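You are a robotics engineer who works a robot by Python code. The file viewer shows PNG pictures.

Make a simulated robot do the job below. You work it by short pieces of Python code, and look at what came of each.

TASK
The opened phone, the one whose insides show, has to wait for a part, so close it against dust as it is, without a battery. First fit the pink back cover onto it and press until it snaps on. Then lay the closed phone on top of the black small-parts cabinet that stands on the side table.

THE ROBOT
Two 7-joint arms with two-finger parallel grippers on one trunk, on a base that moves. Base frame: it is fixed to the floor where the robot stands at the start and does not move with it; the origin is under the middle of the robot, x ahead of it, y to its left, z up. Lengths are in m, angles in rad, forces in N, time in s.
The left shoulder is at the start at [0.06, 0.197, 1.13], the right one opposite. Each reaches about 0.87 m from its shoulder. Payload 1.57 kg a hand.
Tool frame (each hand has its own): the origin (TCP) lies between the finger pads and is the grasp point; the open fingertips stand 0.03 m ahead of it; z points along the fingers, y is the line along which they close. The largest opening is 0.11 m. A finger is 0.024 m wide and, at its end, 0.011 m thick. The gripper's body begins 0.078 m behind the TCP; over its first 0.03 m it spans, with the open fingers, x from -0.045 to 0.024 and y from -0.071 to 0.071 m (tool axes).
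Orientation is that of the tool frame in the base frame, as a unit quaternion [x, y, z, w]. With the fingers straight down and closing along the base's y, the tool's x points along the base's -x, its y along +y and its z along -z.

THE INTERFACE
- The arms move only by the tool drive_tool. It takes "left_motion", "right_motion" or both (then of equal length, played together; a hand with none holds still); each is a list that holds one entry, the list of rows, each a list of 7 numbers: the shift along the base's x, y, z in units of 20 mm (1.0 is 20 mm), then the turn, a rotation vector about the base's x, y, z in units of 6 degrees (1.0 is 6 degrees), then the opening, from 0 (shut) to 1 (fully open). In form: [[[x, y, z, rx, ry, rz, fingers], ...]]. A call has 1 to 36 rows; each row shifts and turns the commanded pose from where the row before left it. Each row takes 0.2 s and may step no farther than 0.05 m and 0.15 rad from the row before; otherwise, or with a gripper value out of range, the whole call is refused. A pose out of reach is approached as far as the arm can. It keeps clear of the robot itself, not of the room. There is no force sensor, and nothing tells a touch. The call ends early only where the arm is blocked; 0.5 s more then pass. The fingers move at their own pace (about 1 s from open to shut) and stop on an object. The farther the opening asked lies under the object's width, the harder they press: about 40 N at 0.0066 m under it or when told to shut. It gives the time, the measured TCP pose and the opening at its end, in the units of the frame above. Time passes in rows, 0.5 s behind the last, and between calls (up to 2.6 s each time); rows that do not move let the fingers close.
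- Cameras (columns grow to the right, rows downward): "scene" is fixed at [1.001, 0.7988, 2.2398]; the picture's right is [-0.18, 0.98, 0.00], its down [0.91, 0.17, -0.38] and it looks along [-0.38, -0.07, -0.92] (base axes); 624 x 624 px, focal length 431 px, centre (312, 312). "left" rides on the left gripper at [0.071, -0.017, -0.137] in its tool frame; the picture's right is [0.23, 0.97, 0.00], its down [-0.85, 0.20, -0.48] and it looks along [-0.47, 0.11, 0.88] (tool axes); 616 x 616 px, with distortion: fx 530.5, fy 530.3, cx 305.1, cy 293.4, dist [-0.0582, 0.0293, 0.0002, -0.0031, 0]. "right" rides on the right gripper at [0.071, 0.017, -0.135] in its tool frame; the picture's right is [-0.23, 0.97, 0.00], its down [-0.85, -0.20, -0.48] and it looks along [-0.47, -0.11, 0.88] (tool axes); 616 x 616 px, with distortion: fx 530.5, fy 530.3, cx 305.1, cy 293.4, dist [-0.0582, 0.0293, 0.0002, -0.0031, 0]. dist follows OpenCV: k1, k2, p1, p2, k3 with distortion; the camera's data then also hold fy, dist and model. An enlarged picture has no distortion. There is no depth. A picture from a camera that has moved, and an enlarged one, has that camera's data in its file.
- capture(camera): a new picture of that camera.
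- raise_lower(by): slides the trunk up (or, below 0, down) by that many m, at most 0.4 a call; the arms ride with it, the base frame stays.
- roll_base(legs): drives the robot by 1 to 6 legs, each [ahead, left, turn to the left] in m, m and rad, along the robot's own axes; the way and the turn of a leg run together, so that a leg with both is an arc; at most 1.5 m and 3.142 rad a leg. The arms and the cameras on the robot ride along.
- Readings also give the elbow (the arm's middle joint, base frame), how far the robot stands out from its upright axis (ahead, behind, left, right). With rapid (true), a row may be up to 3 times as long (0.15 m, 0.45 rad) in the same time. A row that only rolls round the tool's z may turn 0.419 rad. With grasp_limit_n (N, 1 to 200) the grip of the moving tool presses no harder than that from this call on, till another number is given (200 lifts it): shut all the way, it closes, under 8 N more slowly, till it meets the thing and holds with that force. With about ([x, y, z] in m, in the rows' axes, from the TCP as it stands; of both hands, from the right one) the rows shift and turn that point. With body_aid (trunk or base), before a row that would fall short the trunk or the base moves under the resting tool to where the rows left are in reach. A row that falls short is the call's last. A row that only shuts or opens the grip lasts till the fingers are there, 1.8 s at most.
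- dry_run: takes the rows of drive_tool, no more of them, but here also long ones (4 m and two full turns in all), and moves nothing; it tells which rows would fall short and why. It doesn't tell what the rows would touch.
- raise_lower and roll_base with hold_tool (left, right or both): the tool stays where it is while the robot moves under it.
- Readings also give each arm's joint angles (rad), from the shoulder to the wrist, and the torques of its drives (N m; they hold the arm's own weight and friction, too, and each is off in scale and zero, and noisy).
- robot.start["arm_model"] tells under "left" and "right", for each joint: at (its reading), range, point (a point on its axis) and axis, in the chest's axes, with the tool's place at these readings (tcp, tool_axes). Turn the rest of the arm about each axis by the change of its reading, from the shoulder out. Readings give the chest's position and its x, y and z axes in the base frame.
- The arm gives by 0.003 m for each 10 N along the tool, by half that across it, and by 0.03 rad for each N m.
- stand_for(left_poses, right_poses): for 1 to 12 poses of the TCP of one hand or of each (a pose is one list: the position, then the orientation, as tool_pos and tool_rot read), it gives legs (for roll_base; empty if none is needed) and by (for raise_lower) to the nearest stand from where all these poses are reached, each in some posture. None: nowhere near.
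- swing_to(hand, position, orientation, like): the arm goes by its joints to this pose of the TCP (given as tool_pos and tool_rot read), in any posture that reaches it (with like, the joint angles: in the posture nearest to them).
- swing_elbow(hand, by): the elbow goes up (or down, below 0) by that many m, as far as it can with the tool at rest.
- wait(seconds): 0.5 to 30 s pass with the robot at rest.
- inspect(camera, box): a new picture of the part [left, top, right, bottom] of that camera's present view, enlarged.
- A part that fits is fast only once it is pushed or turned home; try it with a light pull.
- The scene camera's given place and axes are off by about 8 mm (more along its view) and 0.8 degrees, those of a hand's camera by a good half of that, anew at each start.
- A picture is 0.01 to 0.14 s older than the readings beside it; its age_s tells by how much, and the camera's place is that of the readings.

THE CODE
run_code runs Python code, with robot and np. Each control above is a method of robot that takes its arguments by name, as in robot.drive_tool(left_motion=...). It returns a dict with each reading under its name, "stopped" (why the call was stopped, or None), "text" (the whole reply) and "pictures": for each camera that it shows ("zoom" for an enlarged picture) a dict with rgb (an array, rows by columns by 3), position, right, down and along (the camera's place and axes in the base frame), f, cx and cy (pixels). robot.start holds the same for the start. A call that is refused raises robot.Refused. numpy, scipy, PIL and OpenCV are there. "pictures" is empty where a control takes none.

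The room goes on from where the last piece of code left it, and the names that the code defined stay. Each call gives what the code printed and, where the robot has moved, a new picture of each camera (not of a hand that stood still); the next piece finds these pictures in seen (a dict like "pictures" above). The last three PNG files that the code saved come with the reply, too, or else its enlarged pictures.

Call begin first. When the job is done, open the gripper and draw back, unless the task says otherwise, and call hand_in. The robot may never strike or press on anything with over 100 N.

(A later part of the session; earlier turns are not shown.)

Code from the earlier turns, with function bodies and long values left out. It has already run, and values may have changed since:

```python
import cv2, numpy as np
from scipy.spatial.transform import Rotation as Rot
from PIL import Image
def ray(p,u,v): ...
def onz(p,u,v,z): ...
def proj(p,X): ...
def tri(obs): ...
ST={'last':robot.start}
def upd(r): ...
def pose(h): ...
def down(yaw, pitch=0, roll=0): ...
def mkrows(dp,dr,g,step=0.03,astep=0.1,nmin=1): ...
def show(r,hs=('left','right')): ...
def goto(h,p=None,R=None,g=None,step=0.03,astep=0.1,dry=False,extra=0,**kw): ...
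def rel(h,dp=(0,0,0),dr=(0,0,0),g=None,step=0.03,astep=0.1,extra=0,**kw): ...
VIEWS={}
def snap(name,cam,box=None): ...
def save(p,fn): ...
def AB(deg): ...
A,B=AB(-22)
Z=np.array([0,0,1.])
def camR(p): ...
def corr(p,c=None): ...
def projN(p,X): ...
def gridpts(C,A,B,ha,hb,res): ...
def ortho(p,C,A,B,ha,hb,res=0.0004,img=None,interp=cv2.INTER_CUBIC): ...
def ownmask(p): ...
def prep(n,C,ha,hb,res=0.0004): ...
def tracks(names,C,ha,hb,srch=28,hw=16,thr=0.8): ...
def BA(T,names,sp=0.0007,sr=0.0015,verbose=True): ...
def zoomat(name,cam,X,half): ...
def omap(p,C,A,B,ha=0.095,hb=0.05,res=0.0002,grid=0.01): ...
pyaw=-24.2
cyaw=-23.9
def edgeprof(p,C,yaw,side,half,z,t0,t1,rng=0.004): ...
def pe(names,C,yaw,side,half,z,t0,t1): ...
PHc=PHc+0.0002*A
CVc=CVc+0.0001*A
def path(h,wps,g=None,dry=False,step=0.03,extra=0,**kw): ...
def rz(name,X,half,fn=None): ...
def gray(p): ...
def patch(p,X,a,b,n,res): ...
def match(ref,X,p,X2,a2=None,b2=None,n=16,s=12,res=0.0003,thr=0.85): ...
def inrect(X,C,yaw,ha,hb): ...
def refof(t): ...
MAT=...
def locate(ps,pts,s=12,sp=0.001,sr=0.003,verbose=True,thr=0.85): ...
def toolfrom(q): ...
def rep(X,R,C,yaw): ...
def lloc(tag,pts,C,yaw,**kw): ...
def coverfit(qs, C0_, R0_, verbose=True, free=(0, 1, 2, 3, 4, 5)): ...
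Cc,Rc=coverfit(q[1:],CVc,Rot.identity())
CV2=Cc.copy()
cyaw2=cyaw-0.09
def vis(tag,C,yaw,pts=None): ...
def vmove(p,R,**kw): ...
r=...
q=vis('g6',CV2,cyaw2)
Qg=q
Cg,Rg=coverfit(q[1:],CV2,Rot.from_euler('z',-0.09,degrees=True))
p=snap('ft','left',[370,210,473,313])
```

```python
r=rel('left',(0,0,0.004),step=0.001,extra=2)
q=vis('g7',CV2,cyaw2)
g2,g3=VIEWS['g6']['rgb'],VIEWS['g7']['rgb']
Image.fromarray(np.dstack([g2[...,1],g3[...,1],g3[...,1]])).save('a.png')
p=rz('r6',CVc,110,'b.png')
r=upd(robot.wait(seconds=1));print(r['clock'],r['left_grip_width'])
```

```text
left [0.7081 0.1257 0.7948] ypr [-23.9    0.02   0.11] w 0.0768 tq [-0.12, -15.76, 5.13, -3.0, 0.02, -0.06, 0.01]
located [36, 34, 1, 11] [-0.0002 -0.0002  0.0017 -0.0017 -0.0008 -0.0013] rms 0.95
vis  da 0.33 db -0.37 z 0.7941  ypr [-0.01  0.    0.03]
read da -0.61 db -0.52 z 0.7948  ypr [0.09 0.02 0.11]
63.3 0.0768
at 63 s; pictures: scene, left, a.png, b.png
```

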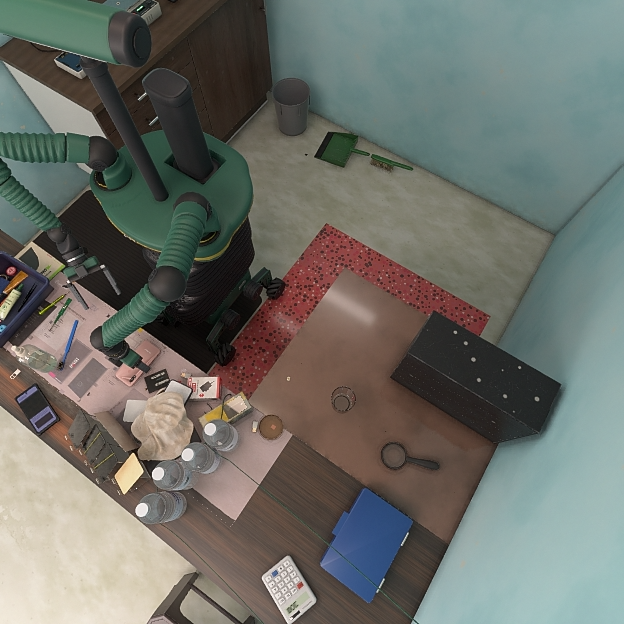

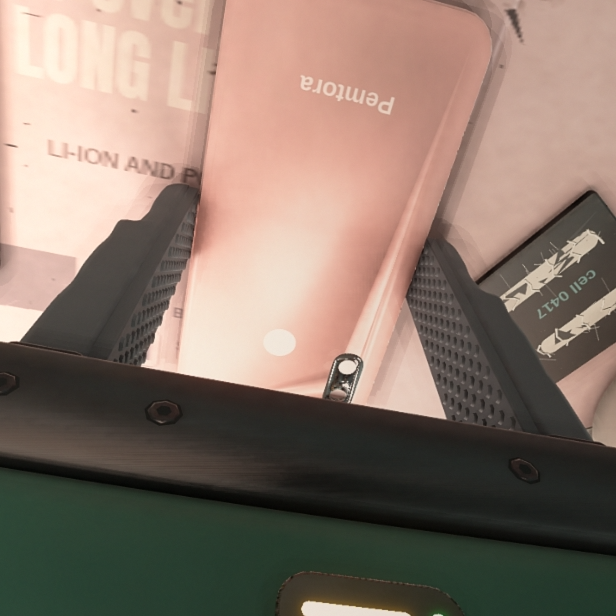

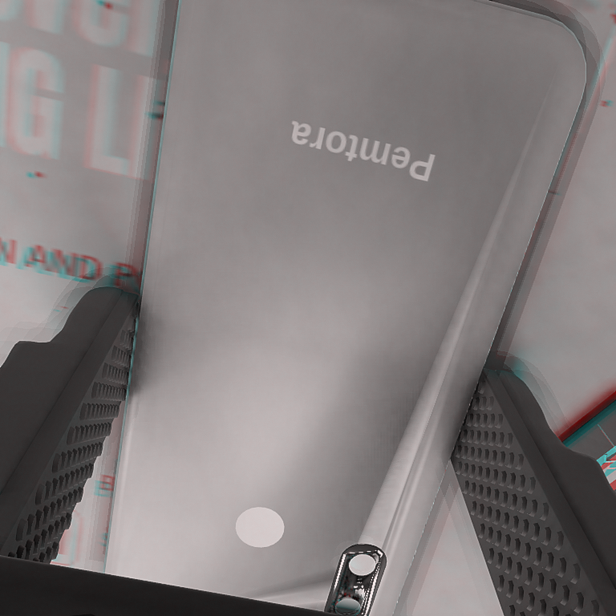

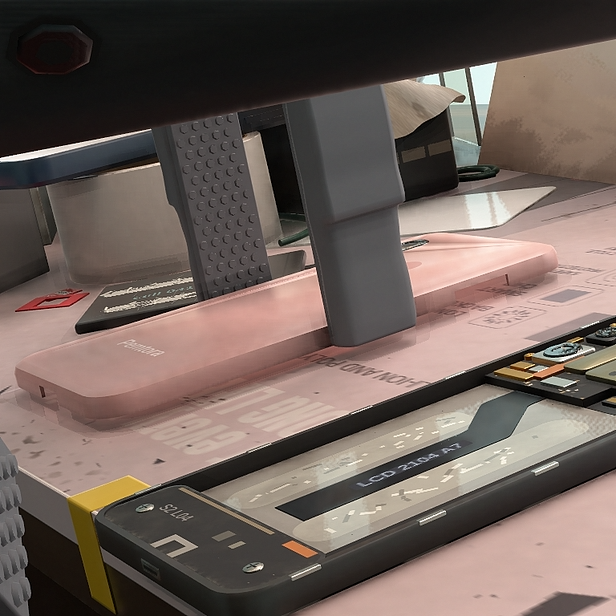

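```python
tp,tR=toolfrom(Qg[0]);Cg[2]=0.767
OFF=tR.inv().apply(Cg-tp);ROFF=tR.inv()*Rot.from_euler('z',cyaw2,degrees=True)
print(OFF)
def slip(tag):
    out=[]
    a=gray(VIEWS['g6']);b=gray(VIEWS[tag])
    for x0,y0,x1,y1 in [(285,115,440,190),(325,535,390,600)]:
        S=cv2.matchTemplate(b[y0-10:y1+10,x0-10:x1+10],a[y0:y1,x0:x1],cv2.TM_CCOEFF_NORMED);j,i=np.unravel_index(S.argmax(),S.shape);out.append((int(i-10),int(j-10),round(float(S.max()),2)))
    print('slip px',out)
r=rel('left',(0,0,0.016),step=0.002,extra=1)
q=vis('g8',CV2,cyaw2);slip('g8')
def target(ztop):
    R=Rot.from_euler('z',pyaw,degrees=True)*ROFF.inv()
    return PHc*[1,1,0]+Z*ztop-R.apply(OFF),R
if abs(r['left_grip_width']-0.0768)<0.001:
    p_,R_=target(0.787)
    r=vmove(p_,R_,step=0.008,extra=3)
    q=vis('h1',PHc,pyaw);slip('h1')
    p=rz('r9',PHc+0.005*Z,150,'b.png');save(VIEWS['h1'],'a.png')
```

```text
[0.0002 0.0003 0.0232]
left [0.7094 0.1266 0.8099] ypr [-24.01   0.25   0.06] w 0.0768 tq [0.14, -15.7, 5.5, -3.2, 0.09, -0.14, -0.02]
located [37, 37, 1, 19] [0.     0.0004 0.0003 0.0017 0.0034 0.002 ] rms 0.93
vis  da 0.14 db 0.00 z 0.8113  ypr [-0.09  0.27  0.25]
read da 0.22 db 0.83 z 0.8099  ypr [-0.02  0.25  0.06]
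slip px [(0, 0, 0.99), (0, 0, 0.99)]
left [0.6199 0.0101 0.8088] ypr [-24.13  -0.34   0.07] w 0.0768 tq [-0.11, -15.76, 5.39, -2.93, 0.04, -0.12, 0.04]
located [43, 8, 35, 13] [-0.0004  0.0001  0.0005 -0.002   0.0027 -0.0003] rms 0.81
vis  da -0.88 db 0.77 z 0.8085  ypr [ 0.13 -0.51  0.14]
read da -0.84 db 1.21 z 0.8088  ypr [ 0.07 -0.34  0.07]
slip px [(0, 0, 0.98), (0, 0, 0.94)]
at 71 s; pictures: scene, left, b.png, a.png
```

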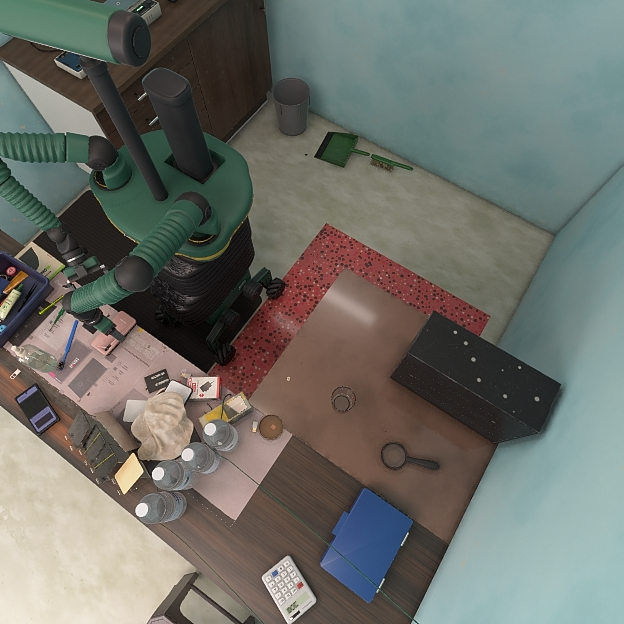

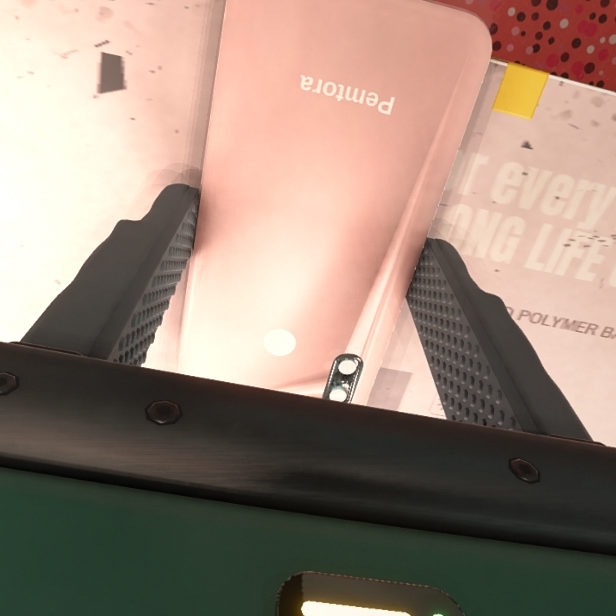

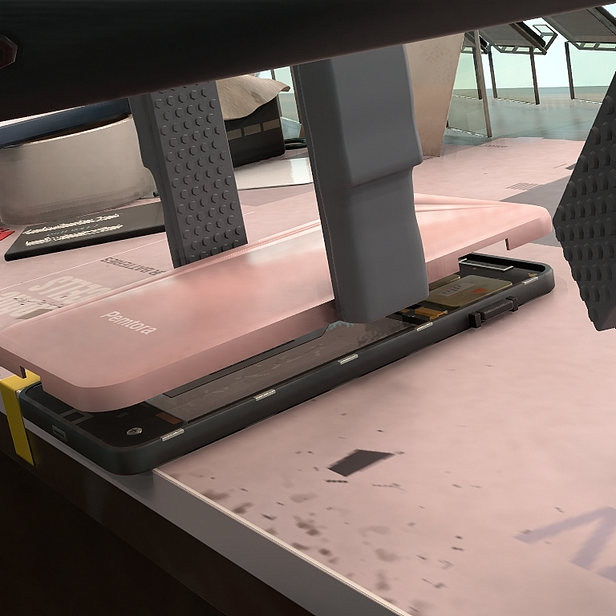

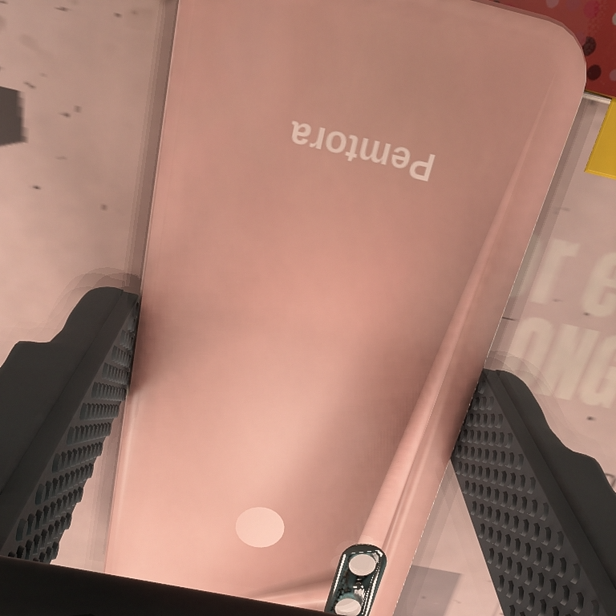

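```python
def cstate():
    C=ST['vp']+ST['vR'].apply(OFF);R=ST['vR']*ROFF
    print('COVER',rep(C,R,PHc,pyaw));return C,R
def servo(ztop,gain=1.0,rg=0.6,tag='h2',step=0.002):
    p_,R_=target(ztop)
    d=p_-ST['vp'];d[:2]*=gain
    r=rel('left',d,rg*np.degrees((R_*ST['vR'].inv()).as_rotvec()),step=step,extra=3)
    q=vis(tag,PHc,pyaw);slip(tag);cstate();return q
q=servo(0.7765)
q=servo(0.7755,gain=0.8)
p=rz('r9',PHc+0.005*Z,150,'a.png')
a_,b_=AB(pyaw)
p=rz('r10',PHc-0.07*a_-0.02*b_+0.003*Z,55,'b.png')
p=rz('r11',PHc+0.06*a_-0.035*b_+0.003*Z,52,'c.png')
```

```text
left [0.6203 0.0077 0.7993] ypr [-24.01   0.06  -0.25] w 0.0768 tq [0.02, -15.52, 5.24, -2.75, 0.05, -0.08, -0.01]
located [46, 9, 38, 13] [-0.0012 -0.001   0.0013 -0.0011 -0.0006 -0.0002] rms 0.82
vis  da 0.12 db -1.48 z 0.7990  ypr [ 0.18  0.02 -0.15]
read da 0.51 db -0.82 z 0.7993  ypr [ 0.19  0.06 -0.25]
slip px [(0, 0, 0.98), (0, 0, 0.95)]
COVER da -0.07 db -1.25 z 0.7758  ypr [ 0.15  0.09 -0.11]
left [0.6197 0.0071 0.7997] ypr [-24.01   0.06  -0.25] w 0.0768 tq [0.57, -15.77, 5.38, -2.81, 0.08, -0.15, -0.03]
located [46, 9, 37, 13] [-0.0014 -0.     -0.0002 -0.0018  0.0009 -0.0022] rms 0.77
vis  da 0.67 db -0.75 z 0.7989  ypr [ 0.19  0.04 -0.09]
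read da 0.21 db -1.61 z 0.7997  ypr [ 0.19  0.06 -0.25]
slip px [(0, 0, 0.98), (0, 0, 0.95)]
COVER da 0.48 db -0.50 z 0.7757  ypr [ 0.15  0.11 -0.06]
at 74 s; pictures: scene, left, a.png, b.png, c.png
```

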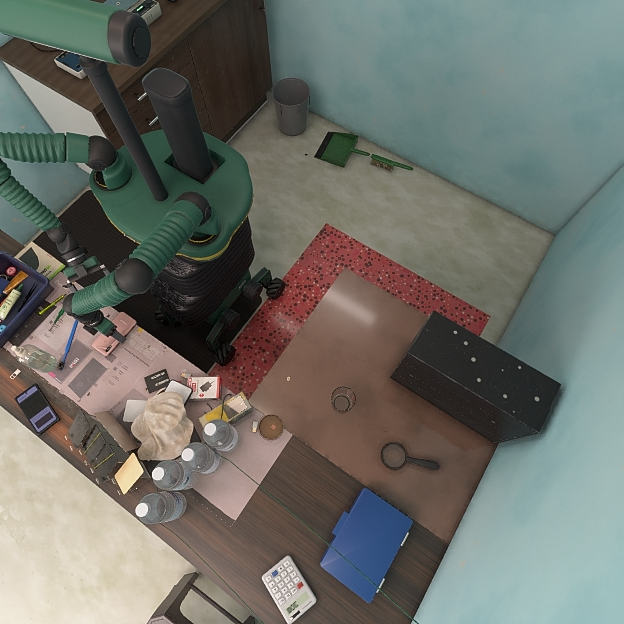

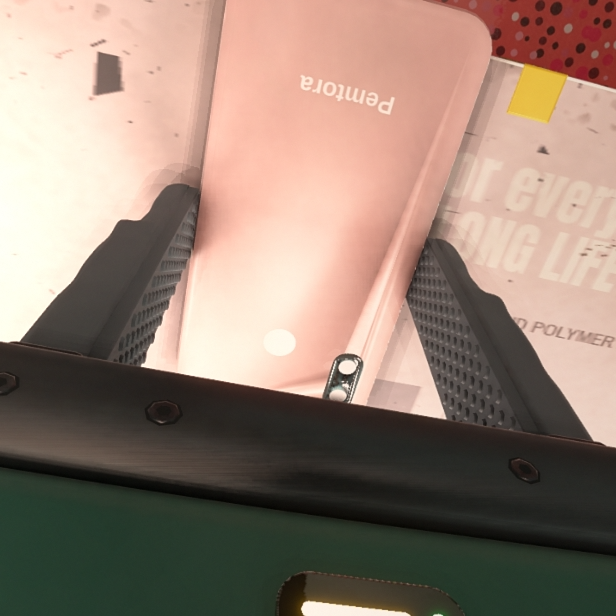

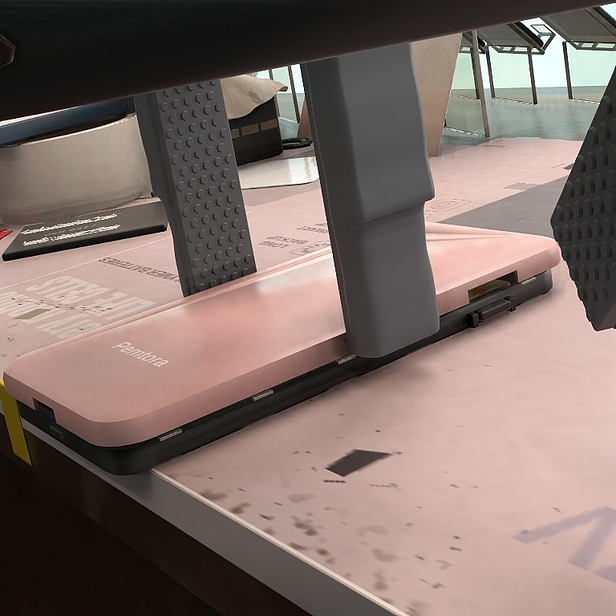

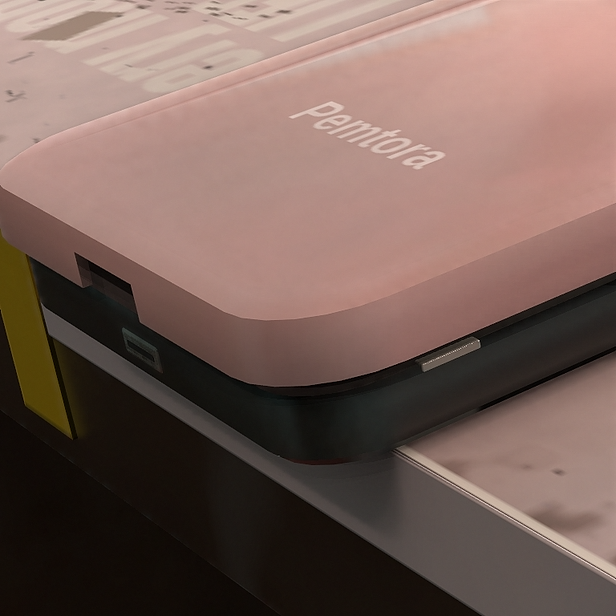

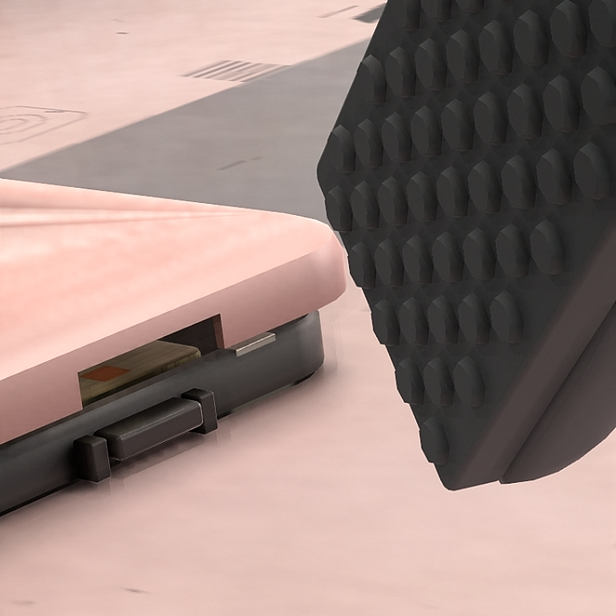

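```python
q=servo(0.7745,gain=0.8,rg=0.3,step=0.001)
C,R=cstate()
if abs((C-PHc)@a_)<0.0007 and abs((C-PHc)@b_)<0.0007:
    q=servo(0.7715,gain=0.5,rg=0.0,step=0.0007)
p=rz('r9',PHc+0.005*Z,150,'a.png')
p=rz('r10',PHc-0.07*a_-0.02*b_+0.003*Z,55,'b.png')
p=rz('r11',PHc+0.06*a_-0.035*b_+0.003*Z,52,'c.png')
```

```text
left [0.6198 0.0087 0.7974] ypr [-24.01   0.06  -0.25] w 0.0768 tq [0.0, -15.95, 5.2, -2.8, -0.03, -0.06, 0.04]
located [45, 8, 37, 11] [-0.0008  0.0002  0.0018 -0.0013  0.0011  0.001 ] rms 0.78
vis  da 0.55 db -0.52 z 0.7975  ypr [ 0.2   0.05 -0.07]
read da -0.36 db -0.11 z 0.7974  ypr [ 0.19  0.06 -0.25]
slip px [(0, 0, 0.98), (0, 0, 0.95)]
COVER da 0.35 db -0.26 z 0.7743  ypr [ 0.17  0.12 -0.03]
COVER da 0.35 db -0.26 z 0.7743  ypr [ 0.17  0.12 -0.03]
left [0.6192 0.0088 0.7945] ypr [-24.13  -0.05  -0.22] w 0.0768 tq [0.11, -15.5, 5.28, -2.9, 0.0, -0.1, 0.01]
located [44, 8, 36, 7] [-0.0001 -0.0004  0.0006 -0.0021  0.0025  0.0007] rms 0.8
vis  da -0.35 db -0.71 z 0.7948  ypr [ 0.18  0.04 -0.09]
read da -0.95 db -0.27 z 0.7945  ypr [ 0.07 -0.05 -0.22]
slip px [(0, 0, 0.98), (0, 0, 0.95)]
COVER da -0.55 db -0.46 z 0.7716  ypr [ 0.15  0.11 -0.05]
at 76 s; pictures: scene, left, a.png, b.png, c.png
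```

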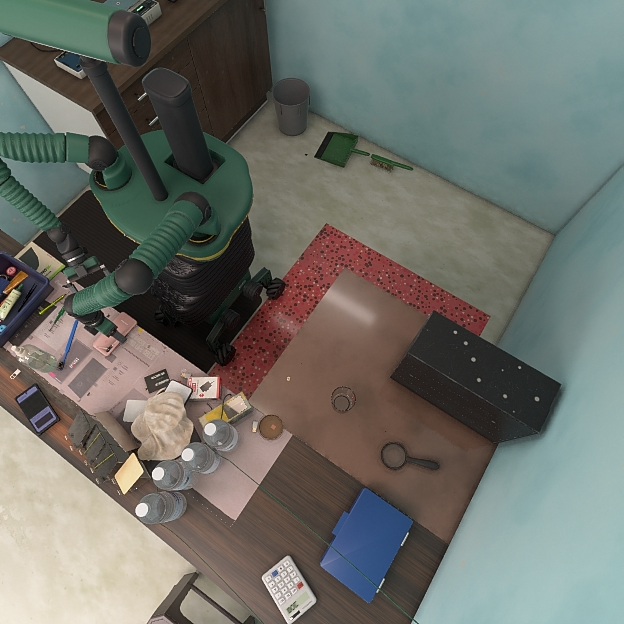

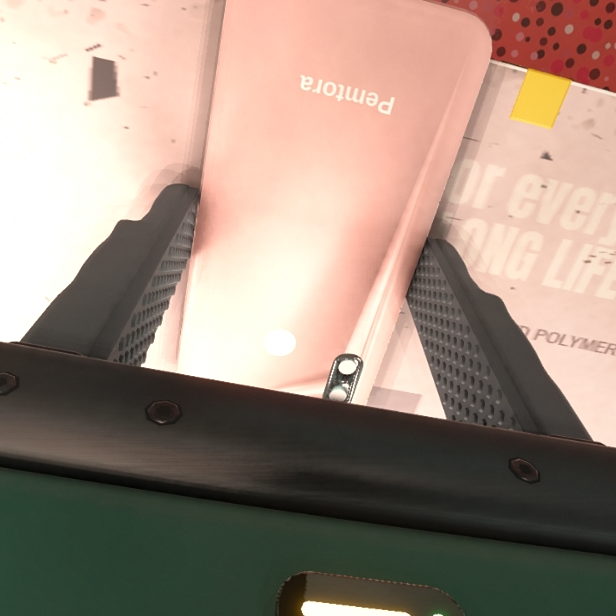

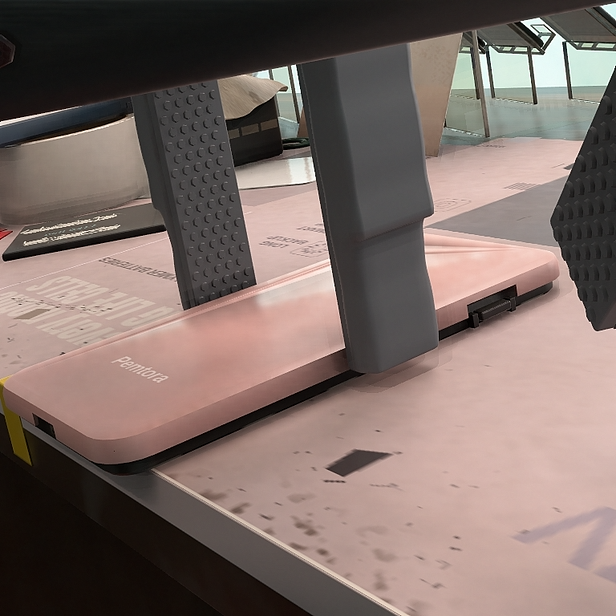

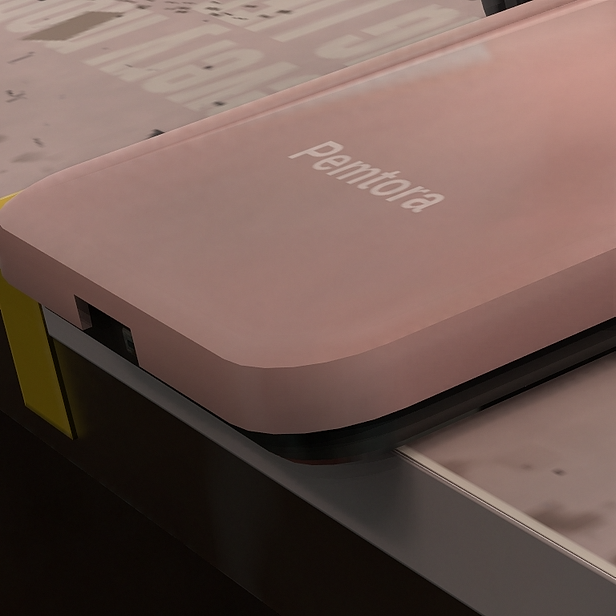

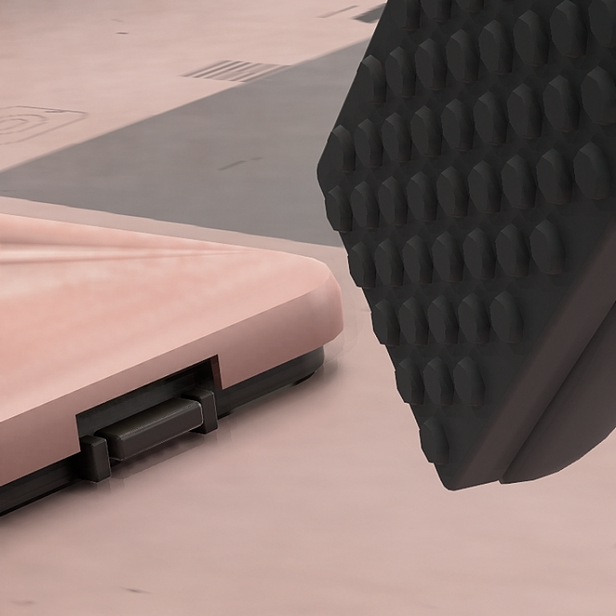

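```python
r=rel('left',0.0003*a_+0.0003*b_-0.002*Z,step=0.0006,extra=3)
q=vis('h3',PHc,pyaw);slip('h3');cstate()
p=rz('r10',PHc-0.07*a_-0.02*b_+0.003*Z,55,'a.png')
r=rel('left',-0.002*Z,step=0.0006,extra=3)
q=vis('h3',PHc,pyaw);slip('h3');cstate()
p=rz('r10',PHc-0.07*a_-0.02*b_+0.003*Z,55,'b.png')
p=rz('r11',PHc+0.06*a_-0.035*b_+0.003*Z,52,'c.png')
```

```text
left [0.6201 0.0089 0.7934] ypr [-24.01   0.09  -0.14] w 0.0768 tq [0.16, -15.89, 5.14, -2.57, 0.05, -0.07, 0.0]
located [45, 8, 36, 6] [-0.0001 -0.0005 -0.0001 -0.0015  0.0033  0.0002] rms 0.87
vis  da 0.41 db 0.15 z 0.7926  ypr [ 0.19  0.04 -0.04]
read da -0.17 db 0.19 z 0.7934  ypr [ 0.19  0.09 -0.14]
slip px [(0, 0, 0.98), (0, 0, 0.95)]
COVER da 0.21 db 0.42 z 0.7694  ypr [ 0.16  0.11 -0.01]
left [0.6199 0.0097 0.7924] ypr [-24.13  -0.07  -0.34] w 0.0768 tq [0.1, -14.23, 4.97, -2.38, 0.16, -0.11, 0.05]
located [43, 8, 38, 8] [-0.0017 -0.0002 -0.0003 -0.0021  0.0021  0.0008] rms 1.04
vis  da -0.00 db -0.19 z 0.7914  ypr [ 0.16 -0.17 -0.15]
read da -0.68 db 0.84 z 0.7924  ypr [ 0.07 -0.07 -0.34]
slip px [(0, 0, 0.98), (0, 0, 0.94)]
COVER da -0.11 db 0.03 z 0.7682  ypr [ 0.13 -0.1  -0.12]
at 80 s; pictures: scene, left, a.png, b.png, c.png
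```

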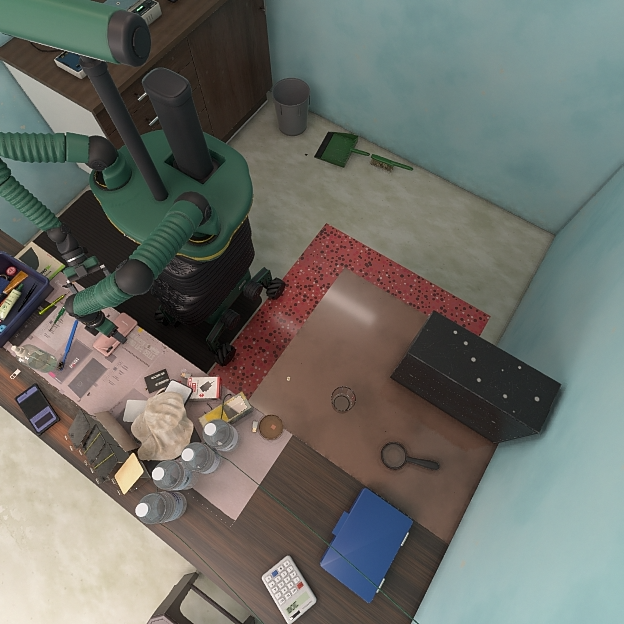

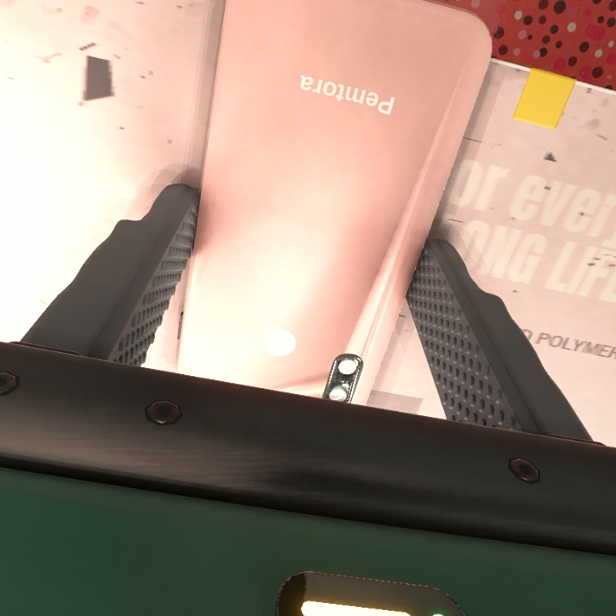

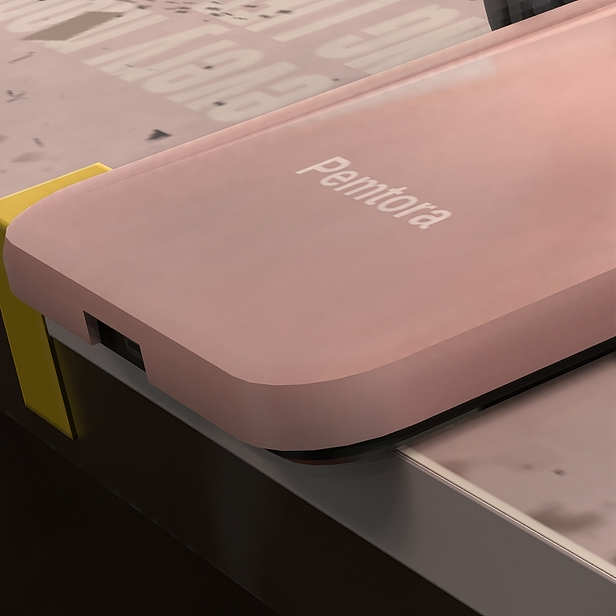

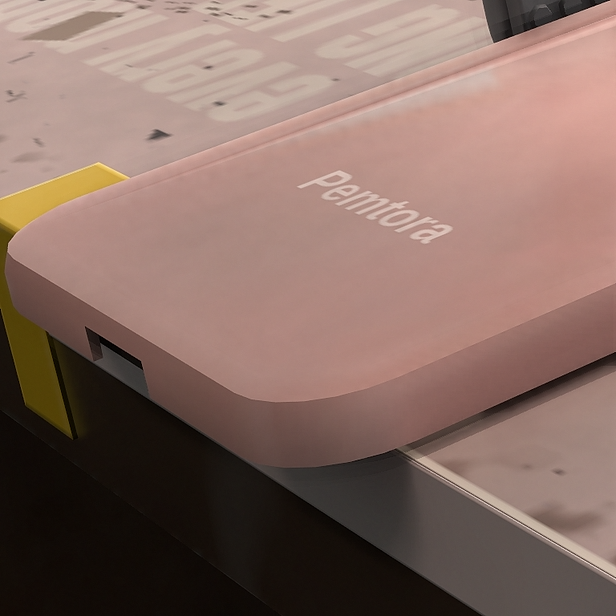

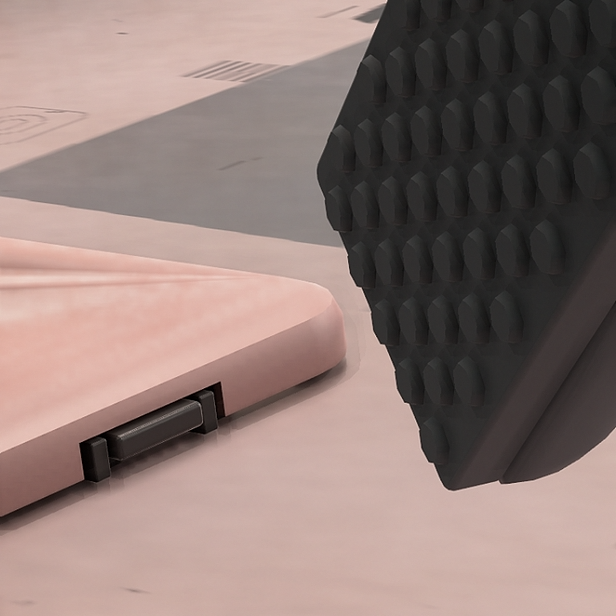

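```python
r=rel('left',0.0005*Z,g=0.088/0.11,extra=4)
r=rel('left',0.022*Z,step=0.005,extra=1)
r=rel('left',g=0.0,extra=1,grasp_limit_n=30)
r=upd(robot.wait(seconds=1));print(r['left_grip_width'])
q=vis('k1',PHc,pyaw)
Ck,Rk=coverfit(q[1:],PHc*[1,1,0]+Z*0.7682,Rot.from_euler('z',pyaw-cyaw,degrees=True));print(rep(Ck,Rk*Rot.from_euler('z',cyaw,degrees=True),PHc,pyaw))
def rviews(tag):
    n=rz(tag+'n',PHc-0.07*a_-0.02*b_+0.003*Z,55);f=rz(tag+'f',PHc+0.06*a_-0.035*b_+0.003*Z,52)
    return np.hstack([n['rgb'][::-1,::-1],f['rgb'][::-1,::-1]])
im0=rviews('s0')
vmove(PHc*[1,1,0]+Z*0.7995,down(pyaw),step=0.004,extra=2)
tq0=np.array(ST['last']['left_joint torques'])
def fz(h='left'):
    # force on the tool from the change of the joint torques
    r=ST['last'];m=robot.start['arm_model'][h];qq=np.array(r[h+'_joint angles'])-np.array(m['at'])
    pts=np.array(m['point']);ax=np.array(m['axis']);t=np.array(m['tcp'])
    for i in range(7):
        R=Rot.from_rotvec(ax[i]*qq[i]);pts[i+1:]=pts[i]+R.apply(pts[i+1:]-pts[i]) if i<6 else pts[i+1:]
        if i<6: ax[i+1:]=R.apply(ax[i+1:])
        t=pts[i]+R.apply(t-pts[i])
    J=np.array([np.cross(ax[i],t-pts[i]) for i in range(7)])
    d=np.array(r[h+'_joint torques'])-tq0
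    return float(J[:,2]@d/(J[:,2]@J[:,2]))
for i in range(3):
    r=rel('left',-0.0025*Z,step=0.001,extra=2);print('Fz',fz())
q=vis('k2',PHc,pyaw)
im1=rviews('s1')
Image.fromarray(np.vstack([im0,im1])).save('a.png')
```

```text
left [0.6196 0.01   0.7924] ypr [-24.13   0.04  -0.36] w 0.0878 tq [-0.08, -15.65, 5.03, -2.64, 0.01, -0.07, 0.05]
left [0.6191 0.009  0.8121] ypr [-24.13   0.04  -0.36] w 0.0878 tq [0.39, -15.38, 5.4, -3.18, 0.07, -0.14, -0.02]
left [0.619  0.0085 0.8119] ypr [-24.01  -0.34  -0.51] w 0.0 tq [-0.08, -16.04, 5.21, -3.24, 0.03, -0.07, 0.02]
0.0
located [89, 11, 61, 48] [ 0.001   0.0001  0.0002 -0.0009  0.0007  0.0004] rms 0.74
vis  da 0.26 db -0.36 z 0.8131  ypr [ 0.15 -0.24 -0.47]
read da -1.00 db -0.62 z 0.8119  ypr [ 0.19 -0.34 -0.51]
coverfit [0, 7, 9] [-0.0003  0.0002  0.0001  0.0002  0.0003  0.0012]
da -0.31 db 0.07 z 0.7683  ypr [0.07 0.02 0.  ]
left [0.6193 0.0078 0.7995] ypr [-24.24   0.05   0.22] w 0.0 tq [0.26, -15.88, 5.42, -2.61, -0.01, -0.04, 0.04]
left [0.6198 0.0085 0.797 ] ypr [-24.24   0.05   0.22] w 0.0 tq [0.05, -15.05, 5.11, -2.27, 0.08, -0.1, -0.03]
Fz -2.062229909586819
left [0.6197 0.0085 0.7969] ypr [-24.24  -0.06   0.25] w 0.0 tq [-0.98, -12.43, 3.63, -1.01, 0.33, 0.25, -0.01]
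Fz -9.300696178184628
left [0.6201 0.0083 0.7972] ypr [-24.49  -0.22   0.05] w 0.0 tq [-0.21, -10.65, 2.43, -0.91, 0.03, 0.44, 0.02]
Fz -13.980216300161064
located [84, 10, 56, 39] [ 0.0004 -0.0002  0.0006 -0.0028 -0.0007 -0.0013] rms 0.83
vis  da 0.42 db 0.54 z 0.7982  ypr [-0.15 -0.17  0.24]
read da 0.08 db -0.35 z 0.7972  ypr [-0.29 -0.22  0.05]
at 91 s; pictures: scene, left, a.png
```

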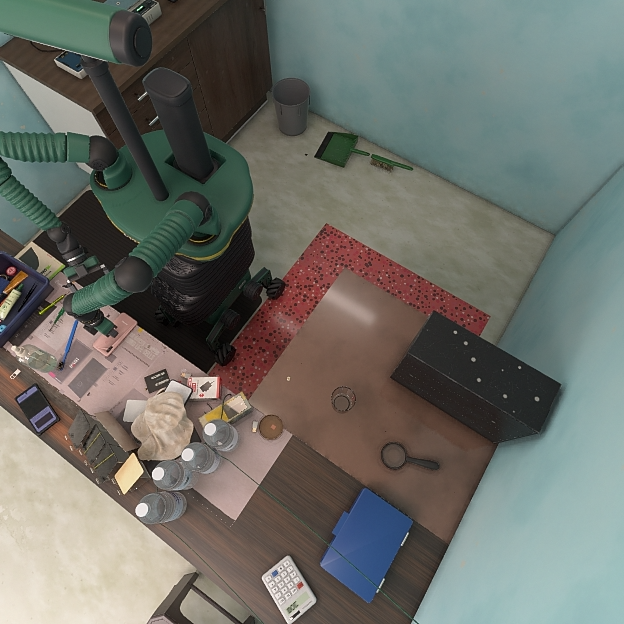

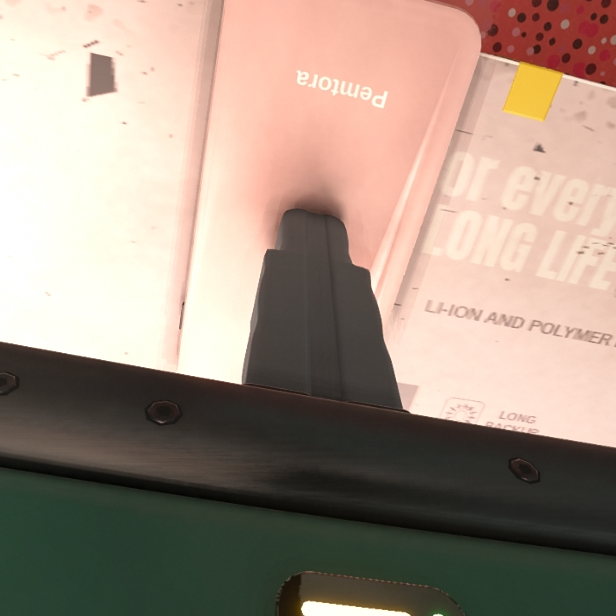

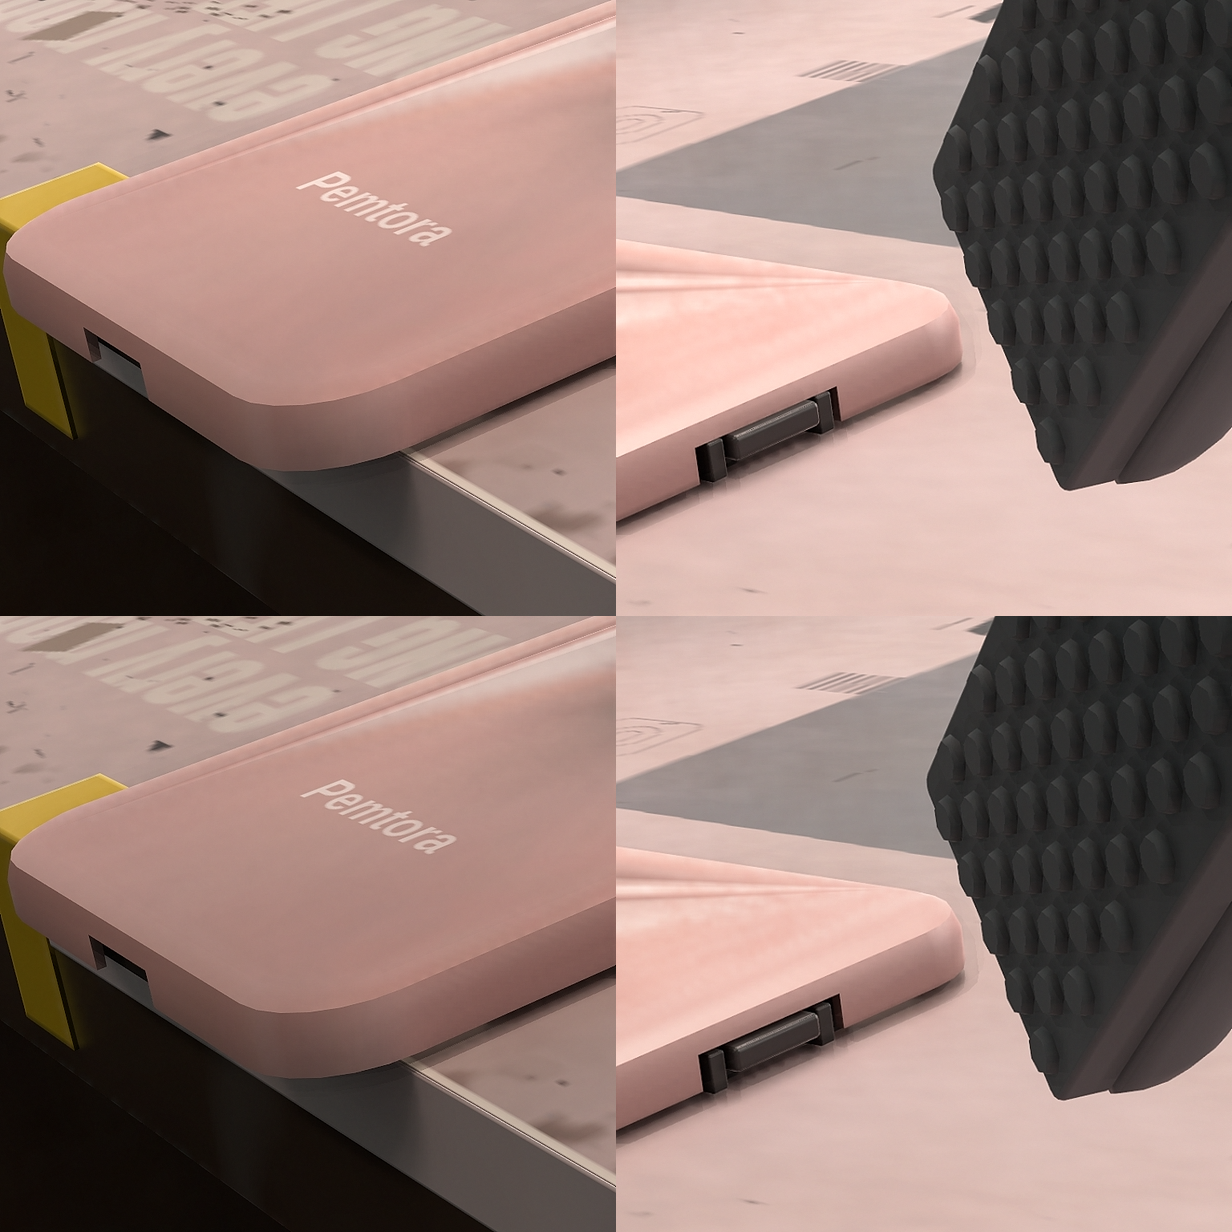

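```python
dep=0.0075
for i in range(3):
    r=rel('left',-0.002*Z,step=0.001,extra=2);dep+=0.002;F=fz();print('Fz',F)
    if F<-26:break
r=upd(robot.wait(seconds=1));print(fz())
im1=rviews('s2')
r=rel('left',(dep+0.006)*Z,step=0.003,extra=2)
q=vis('k3',PHc,pyaw)
ims=[im1]
for da in (0.045,-0.045):
    vmove(PHc*[1,1,0]+da*a_+Z*0.804,down(pyaw),step=0.012,extra=1)
    q=vis('k3',PHc,pyaw)
    vmove(PHc*[1,1,0]+da*a_+Z*0.7995,down(pyaw),step=0.003,extra=1)
    tq0=np.array(ST['last']['left_joint torques']);dep=0.006
    r=rel('left',-0.006*Z,step=0.0015,extra=2)
    for i in range(4):
        r=rel('left',-0.002*Z,step=0.001,extra=2);dep+=0.002;F=fz();print('Fz',F)
        if F<-23:break
    r=upd(robot.wait(seconds=0.7))
    r=rel('left',(dep+0.006)*Z,step=0.003,extra=2)
    q=vis('k3',PHc,pyaw)
ims.append(rviews('s3'))
Image.fromarray(np.vstack(ims)).save('a.png')
```

```text
left [0.6201 0.0083 0.7972] ypr [-24.49  -0.2    0.16] w 0.0 tq [-0.93, -8.68, 2.02, -0.55, 0.16, 0.66, 0.03]
Fz -18.208401766854227
left [0.62   0.0083 0.7971] ypr [-24.49  -0.31   0.18] w 0.0 tq [-1.2, -6.6, 1.0, -0.27, 0.22, 0.79, 0.02]
Fz -23.31562588718234
left [0.62   0.0082 0.7971] ypr [-24.49  -0.31   0.18] w 0.0 tq [-1.26, -5.12, 0.19, 0.17, 0.16, 1.04, 0.01]
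Fz -27.214330968093325
-26.846619649853242
left [0.6211 0.0084 0.8064] ypr [-24.37   0.14   0.09] w 0.0 tq [0.03, -14.8, 4.99, -2.94, 0.02, 0.0, 0.01]
located [85, 11, 58, 45] [ 0.0005  0.0002  0.0005 -0.0017  0.0018 -0.0005] rms 0.78
vis  da 0.19 db 0.57 z 0.8063  ypr [-0.09  0.01  0.24]
read da 0.95 db 0.15 z 0.8064  ypr [-0.17  0.14  0.09]
left [ 0.6605 -0.0099  0.8031] ypr [-24.37   0.25   0.06] w 0.0 tq [-0.05, -17.42, 5.21, -2.77, -0.09, 0.0, 0.07]
located [90, 2, 57, 36] [0.0003 0.0005 0.0012 0.0004 0.0005 0.0014] rms 0.73
vis  da 45.47 db -0.55 z 0.8035  ypr [-0.13  0.25  0.21]
read da 44.39 db -0.39 z 0.8031  ypr [-0.17  0.25  0.06]
left [ 0.6614 -0.0091  0.8003] ypr [-24.24  -0.02  -0.11] w 0.0 tq [-0.24, -16.46, 5.41, -3.26, 0.01, -0.14, -0.04]
left [ 0.6611 -0.0085  0.7986] ypr [-24.24  -0.16  -0.2 ] w 0.0 tq [-0.22, -12.61, 3.38, -1.65, 0.15, 0.18, 0.02]
left [ 0.661  -0.0085  0.7986] ypr [-24.24  -0.14  -0.09] w 0.0 tq [-0.55, -10.64, 2.49, -1.19, 0.13, 0.36, 0.03]
Fz -13.67936039605937
left [ 0.661  -0.0086  0.7985] ypr [-24.24  -0.36  -0.04] w 0.0 tq [-0.55, -8.95, 1.57, -0.94, 0.13, 0.53, 0.0]
Fz -17.565993950527638
left [ 0.661  -0.0086  0.7985] ypr [-24.24  -0.36  -0.04] w 0.0 tq [-0.77, -6.86, 0.74, -0.38, 0.15, 0.68, 0.04]
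Fz -22.115612905769694
left [ 0.661  -0.0086  0.7984] ypr [-24.24  -0.36  -0.04] w 0.0 tq [-1.33, -4.86, -0.31, 0.05, 0.14, 0.79, 0.03]
Fz -26.71121339202472
left [ 0.6605 -0.0101  0.8059] ypr [-24.35  -0.16  -0.2 ] w 0.0 tq [0.01, -16.22, 5.18, -3.31, 0.01, -0.05, 0.01]
located [90, 2, 57, 43] [0.0004 0.0003 0.0007 0.     0.     0.0011] rms 0.71
vis  da 44.77 db 0.27 z 0.8065  ypr [-0.15 -0.12 -0.13]
read da 44.47 db -0.58 z 0.8059  ypr [-0.15 -0.16 -0.2 ]
left [0.5796 0.0278 0.8039] ypr [-23.76  -0.29  -0.29] w 0.0 tq [-0.14, -14.2, 4.6, -2.34, -0.04, -0.03, 0.04]
located [87, 20, 23, 49] [ 0.0002 -0.0003  0.001  -0.0018  0.0011 -0.0019] rms 0.73
vis  da -45.44 db 0.61 z 0.8038  ypr [ 0.39 -0.3  -0.13]
read da -44.85 db 0.83 z 0.8039  ypr [ 0.44 -0.29 -0.29]
left [0.5792 0.0274 0.7998] ypr [-24.49  -0.11   0.02] w 0.0 tq [0.17, -14.94, 5.03, -2.2, 0.05, -0.1, -0.02]
left [0.5809 0.027  0.7988] ypr [-24.37  -0.25  -0.06] w 0.0 tq [-0.38, -9.52, 2.33, -0.78, 0.25, 0.3, -0.02]
left [0.5809 0.027  0.7987] ypr [-24.37  -0.22   0.05] w 0.0 tq [-0.64, -7.57, 1.55, -0.91, 0.18, 0.42, -0.02]
Fz -20.37492237083081
left [0.581  0.0268 0.7987] ypr [-24.24   0.05   0.22] w 0.0 tq [-0.96, -5.79, 0.62, -0.16, 0.1, 0.68, 0.11]
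Fz -25.69811887209457
left [0.5791 0.0264 0.8054] ypr [-24.37   0.36   0.04] w 0.0 tq [0.1, -14.09, 4.77, -2.77, 0.04, -0.09, 0.02]
located [85, 20, 27, 51] [ 0.0008 -0.0011  0.     -0.0008  0.0006 -0.0008] rms 0.7
vis  da -44.08 db -0.38 z 0.8058  ypr [-0.13  0.25  0.17]
read da -44.74 db -0.65 z 0.8054  ypr [-0.17  0.36  0.04]
at 115 s; pictures: scene, left, a.png
```

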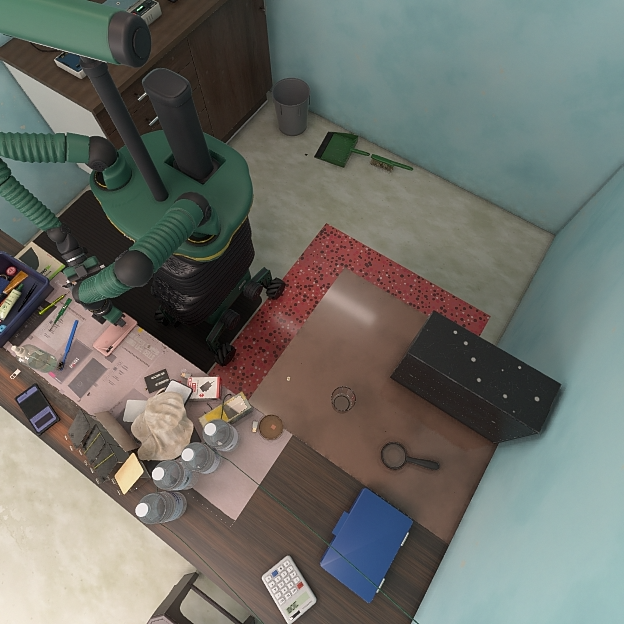

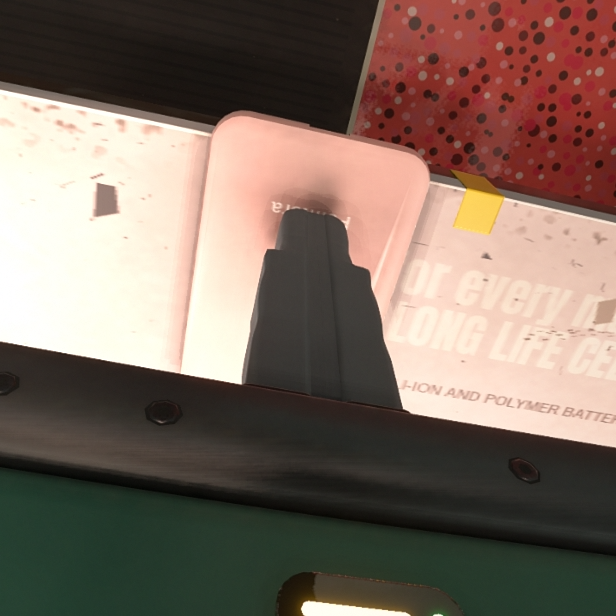

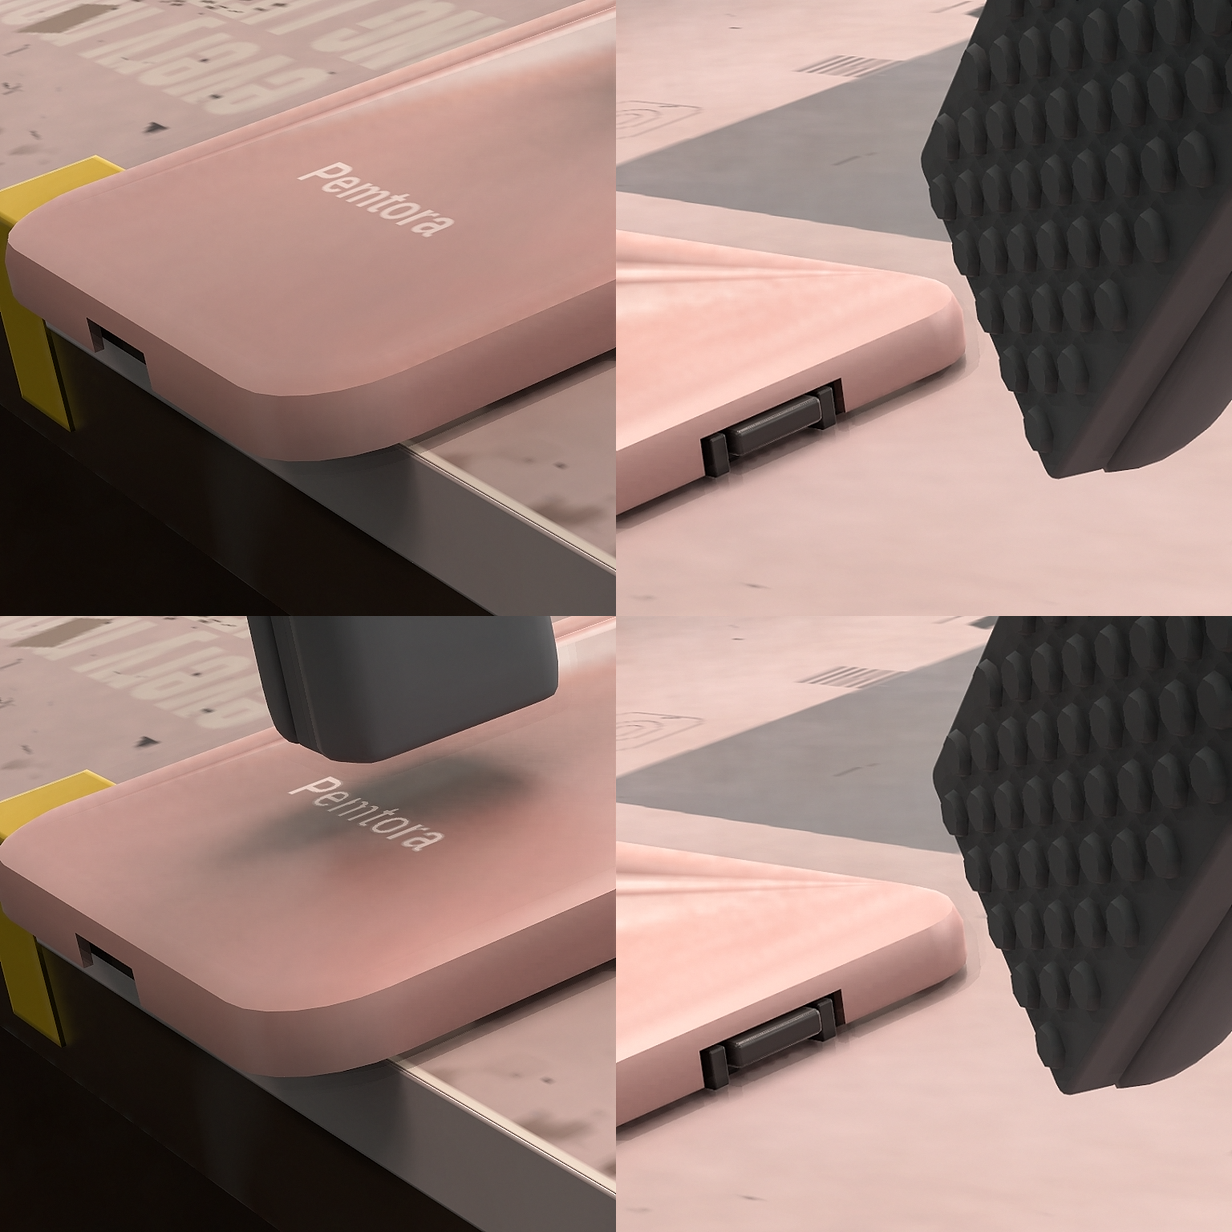

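```python
DA,DB=AB(-24.1)
sc=snap('sc','scene')
def ab(X): return np.array([X@DA,X@DB,X[2]]).round(3)
def W_(a,b,z=0): return a*DA+b*DB+z*Z
for n,u,v,z in [('table corner',345,268,.76),('table junction',250,398,.76),('table edge',425,315,.76),('table-wall',497,443,.76),('room corner',555,235,0),('wall',310,110,0),('wall',430,170,0),('bin',291,128,0),('dustpan',315,157,0),('dustpan',345,167,0),('brush',412,168,0),('brush',390,170,0),('rug',326,224,0),('rug',490,316,0),('cupboard',270,95,0),('cupboard',225,140,0),('wheel',275,290,0.03),('wheel',222,355,0.03)]:
    print(n,ab(onz(sc,u,v,z)))
print('robot',ab(np.r_[ST['last']['robot x, y, heading'][:2],0]))
p=snap('sz','scene',[200,60,600,460]);save(p,'a.png')
p=snap('sz2','scene',[190,200,400,410]);save(p,'b.png')
```

```text
table corner [-0.144  0.79   0.76 ]
table junction [0.465 0.795 0.76 ]
table edge [-0.147  1.142  0.76 ]
table-wall [0.121 1.559 0.76 ]
room corner [-1.435  1.542  0.   ]
wall [-1.432 -0.268  0.   ]
wall [-1.442  0.677  0.   ]
bin [-1.222 -0.281  0.   ]
dustpan [-1.106 -0.002  0.   ]
dustpan [-1.149  0.206  0.   ]
brush [-1.39   0.572  0.   ]
brush [-1.294  0.462  0.   ]
rug [-0.711  0.35   0.   ]
rug [-0.725  1.448  0.   ]
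cupboard [-1.389 -0.584  0.   ]
cupboard [-0.883 -0.586  0.   ]
wheel [-0.161  0.368  0.03 ]
wheel [0.308 0.363 0.03 ]
robot [0.078 0.19  0.   ]
at 115 s; pictures: a.png, b.png
```

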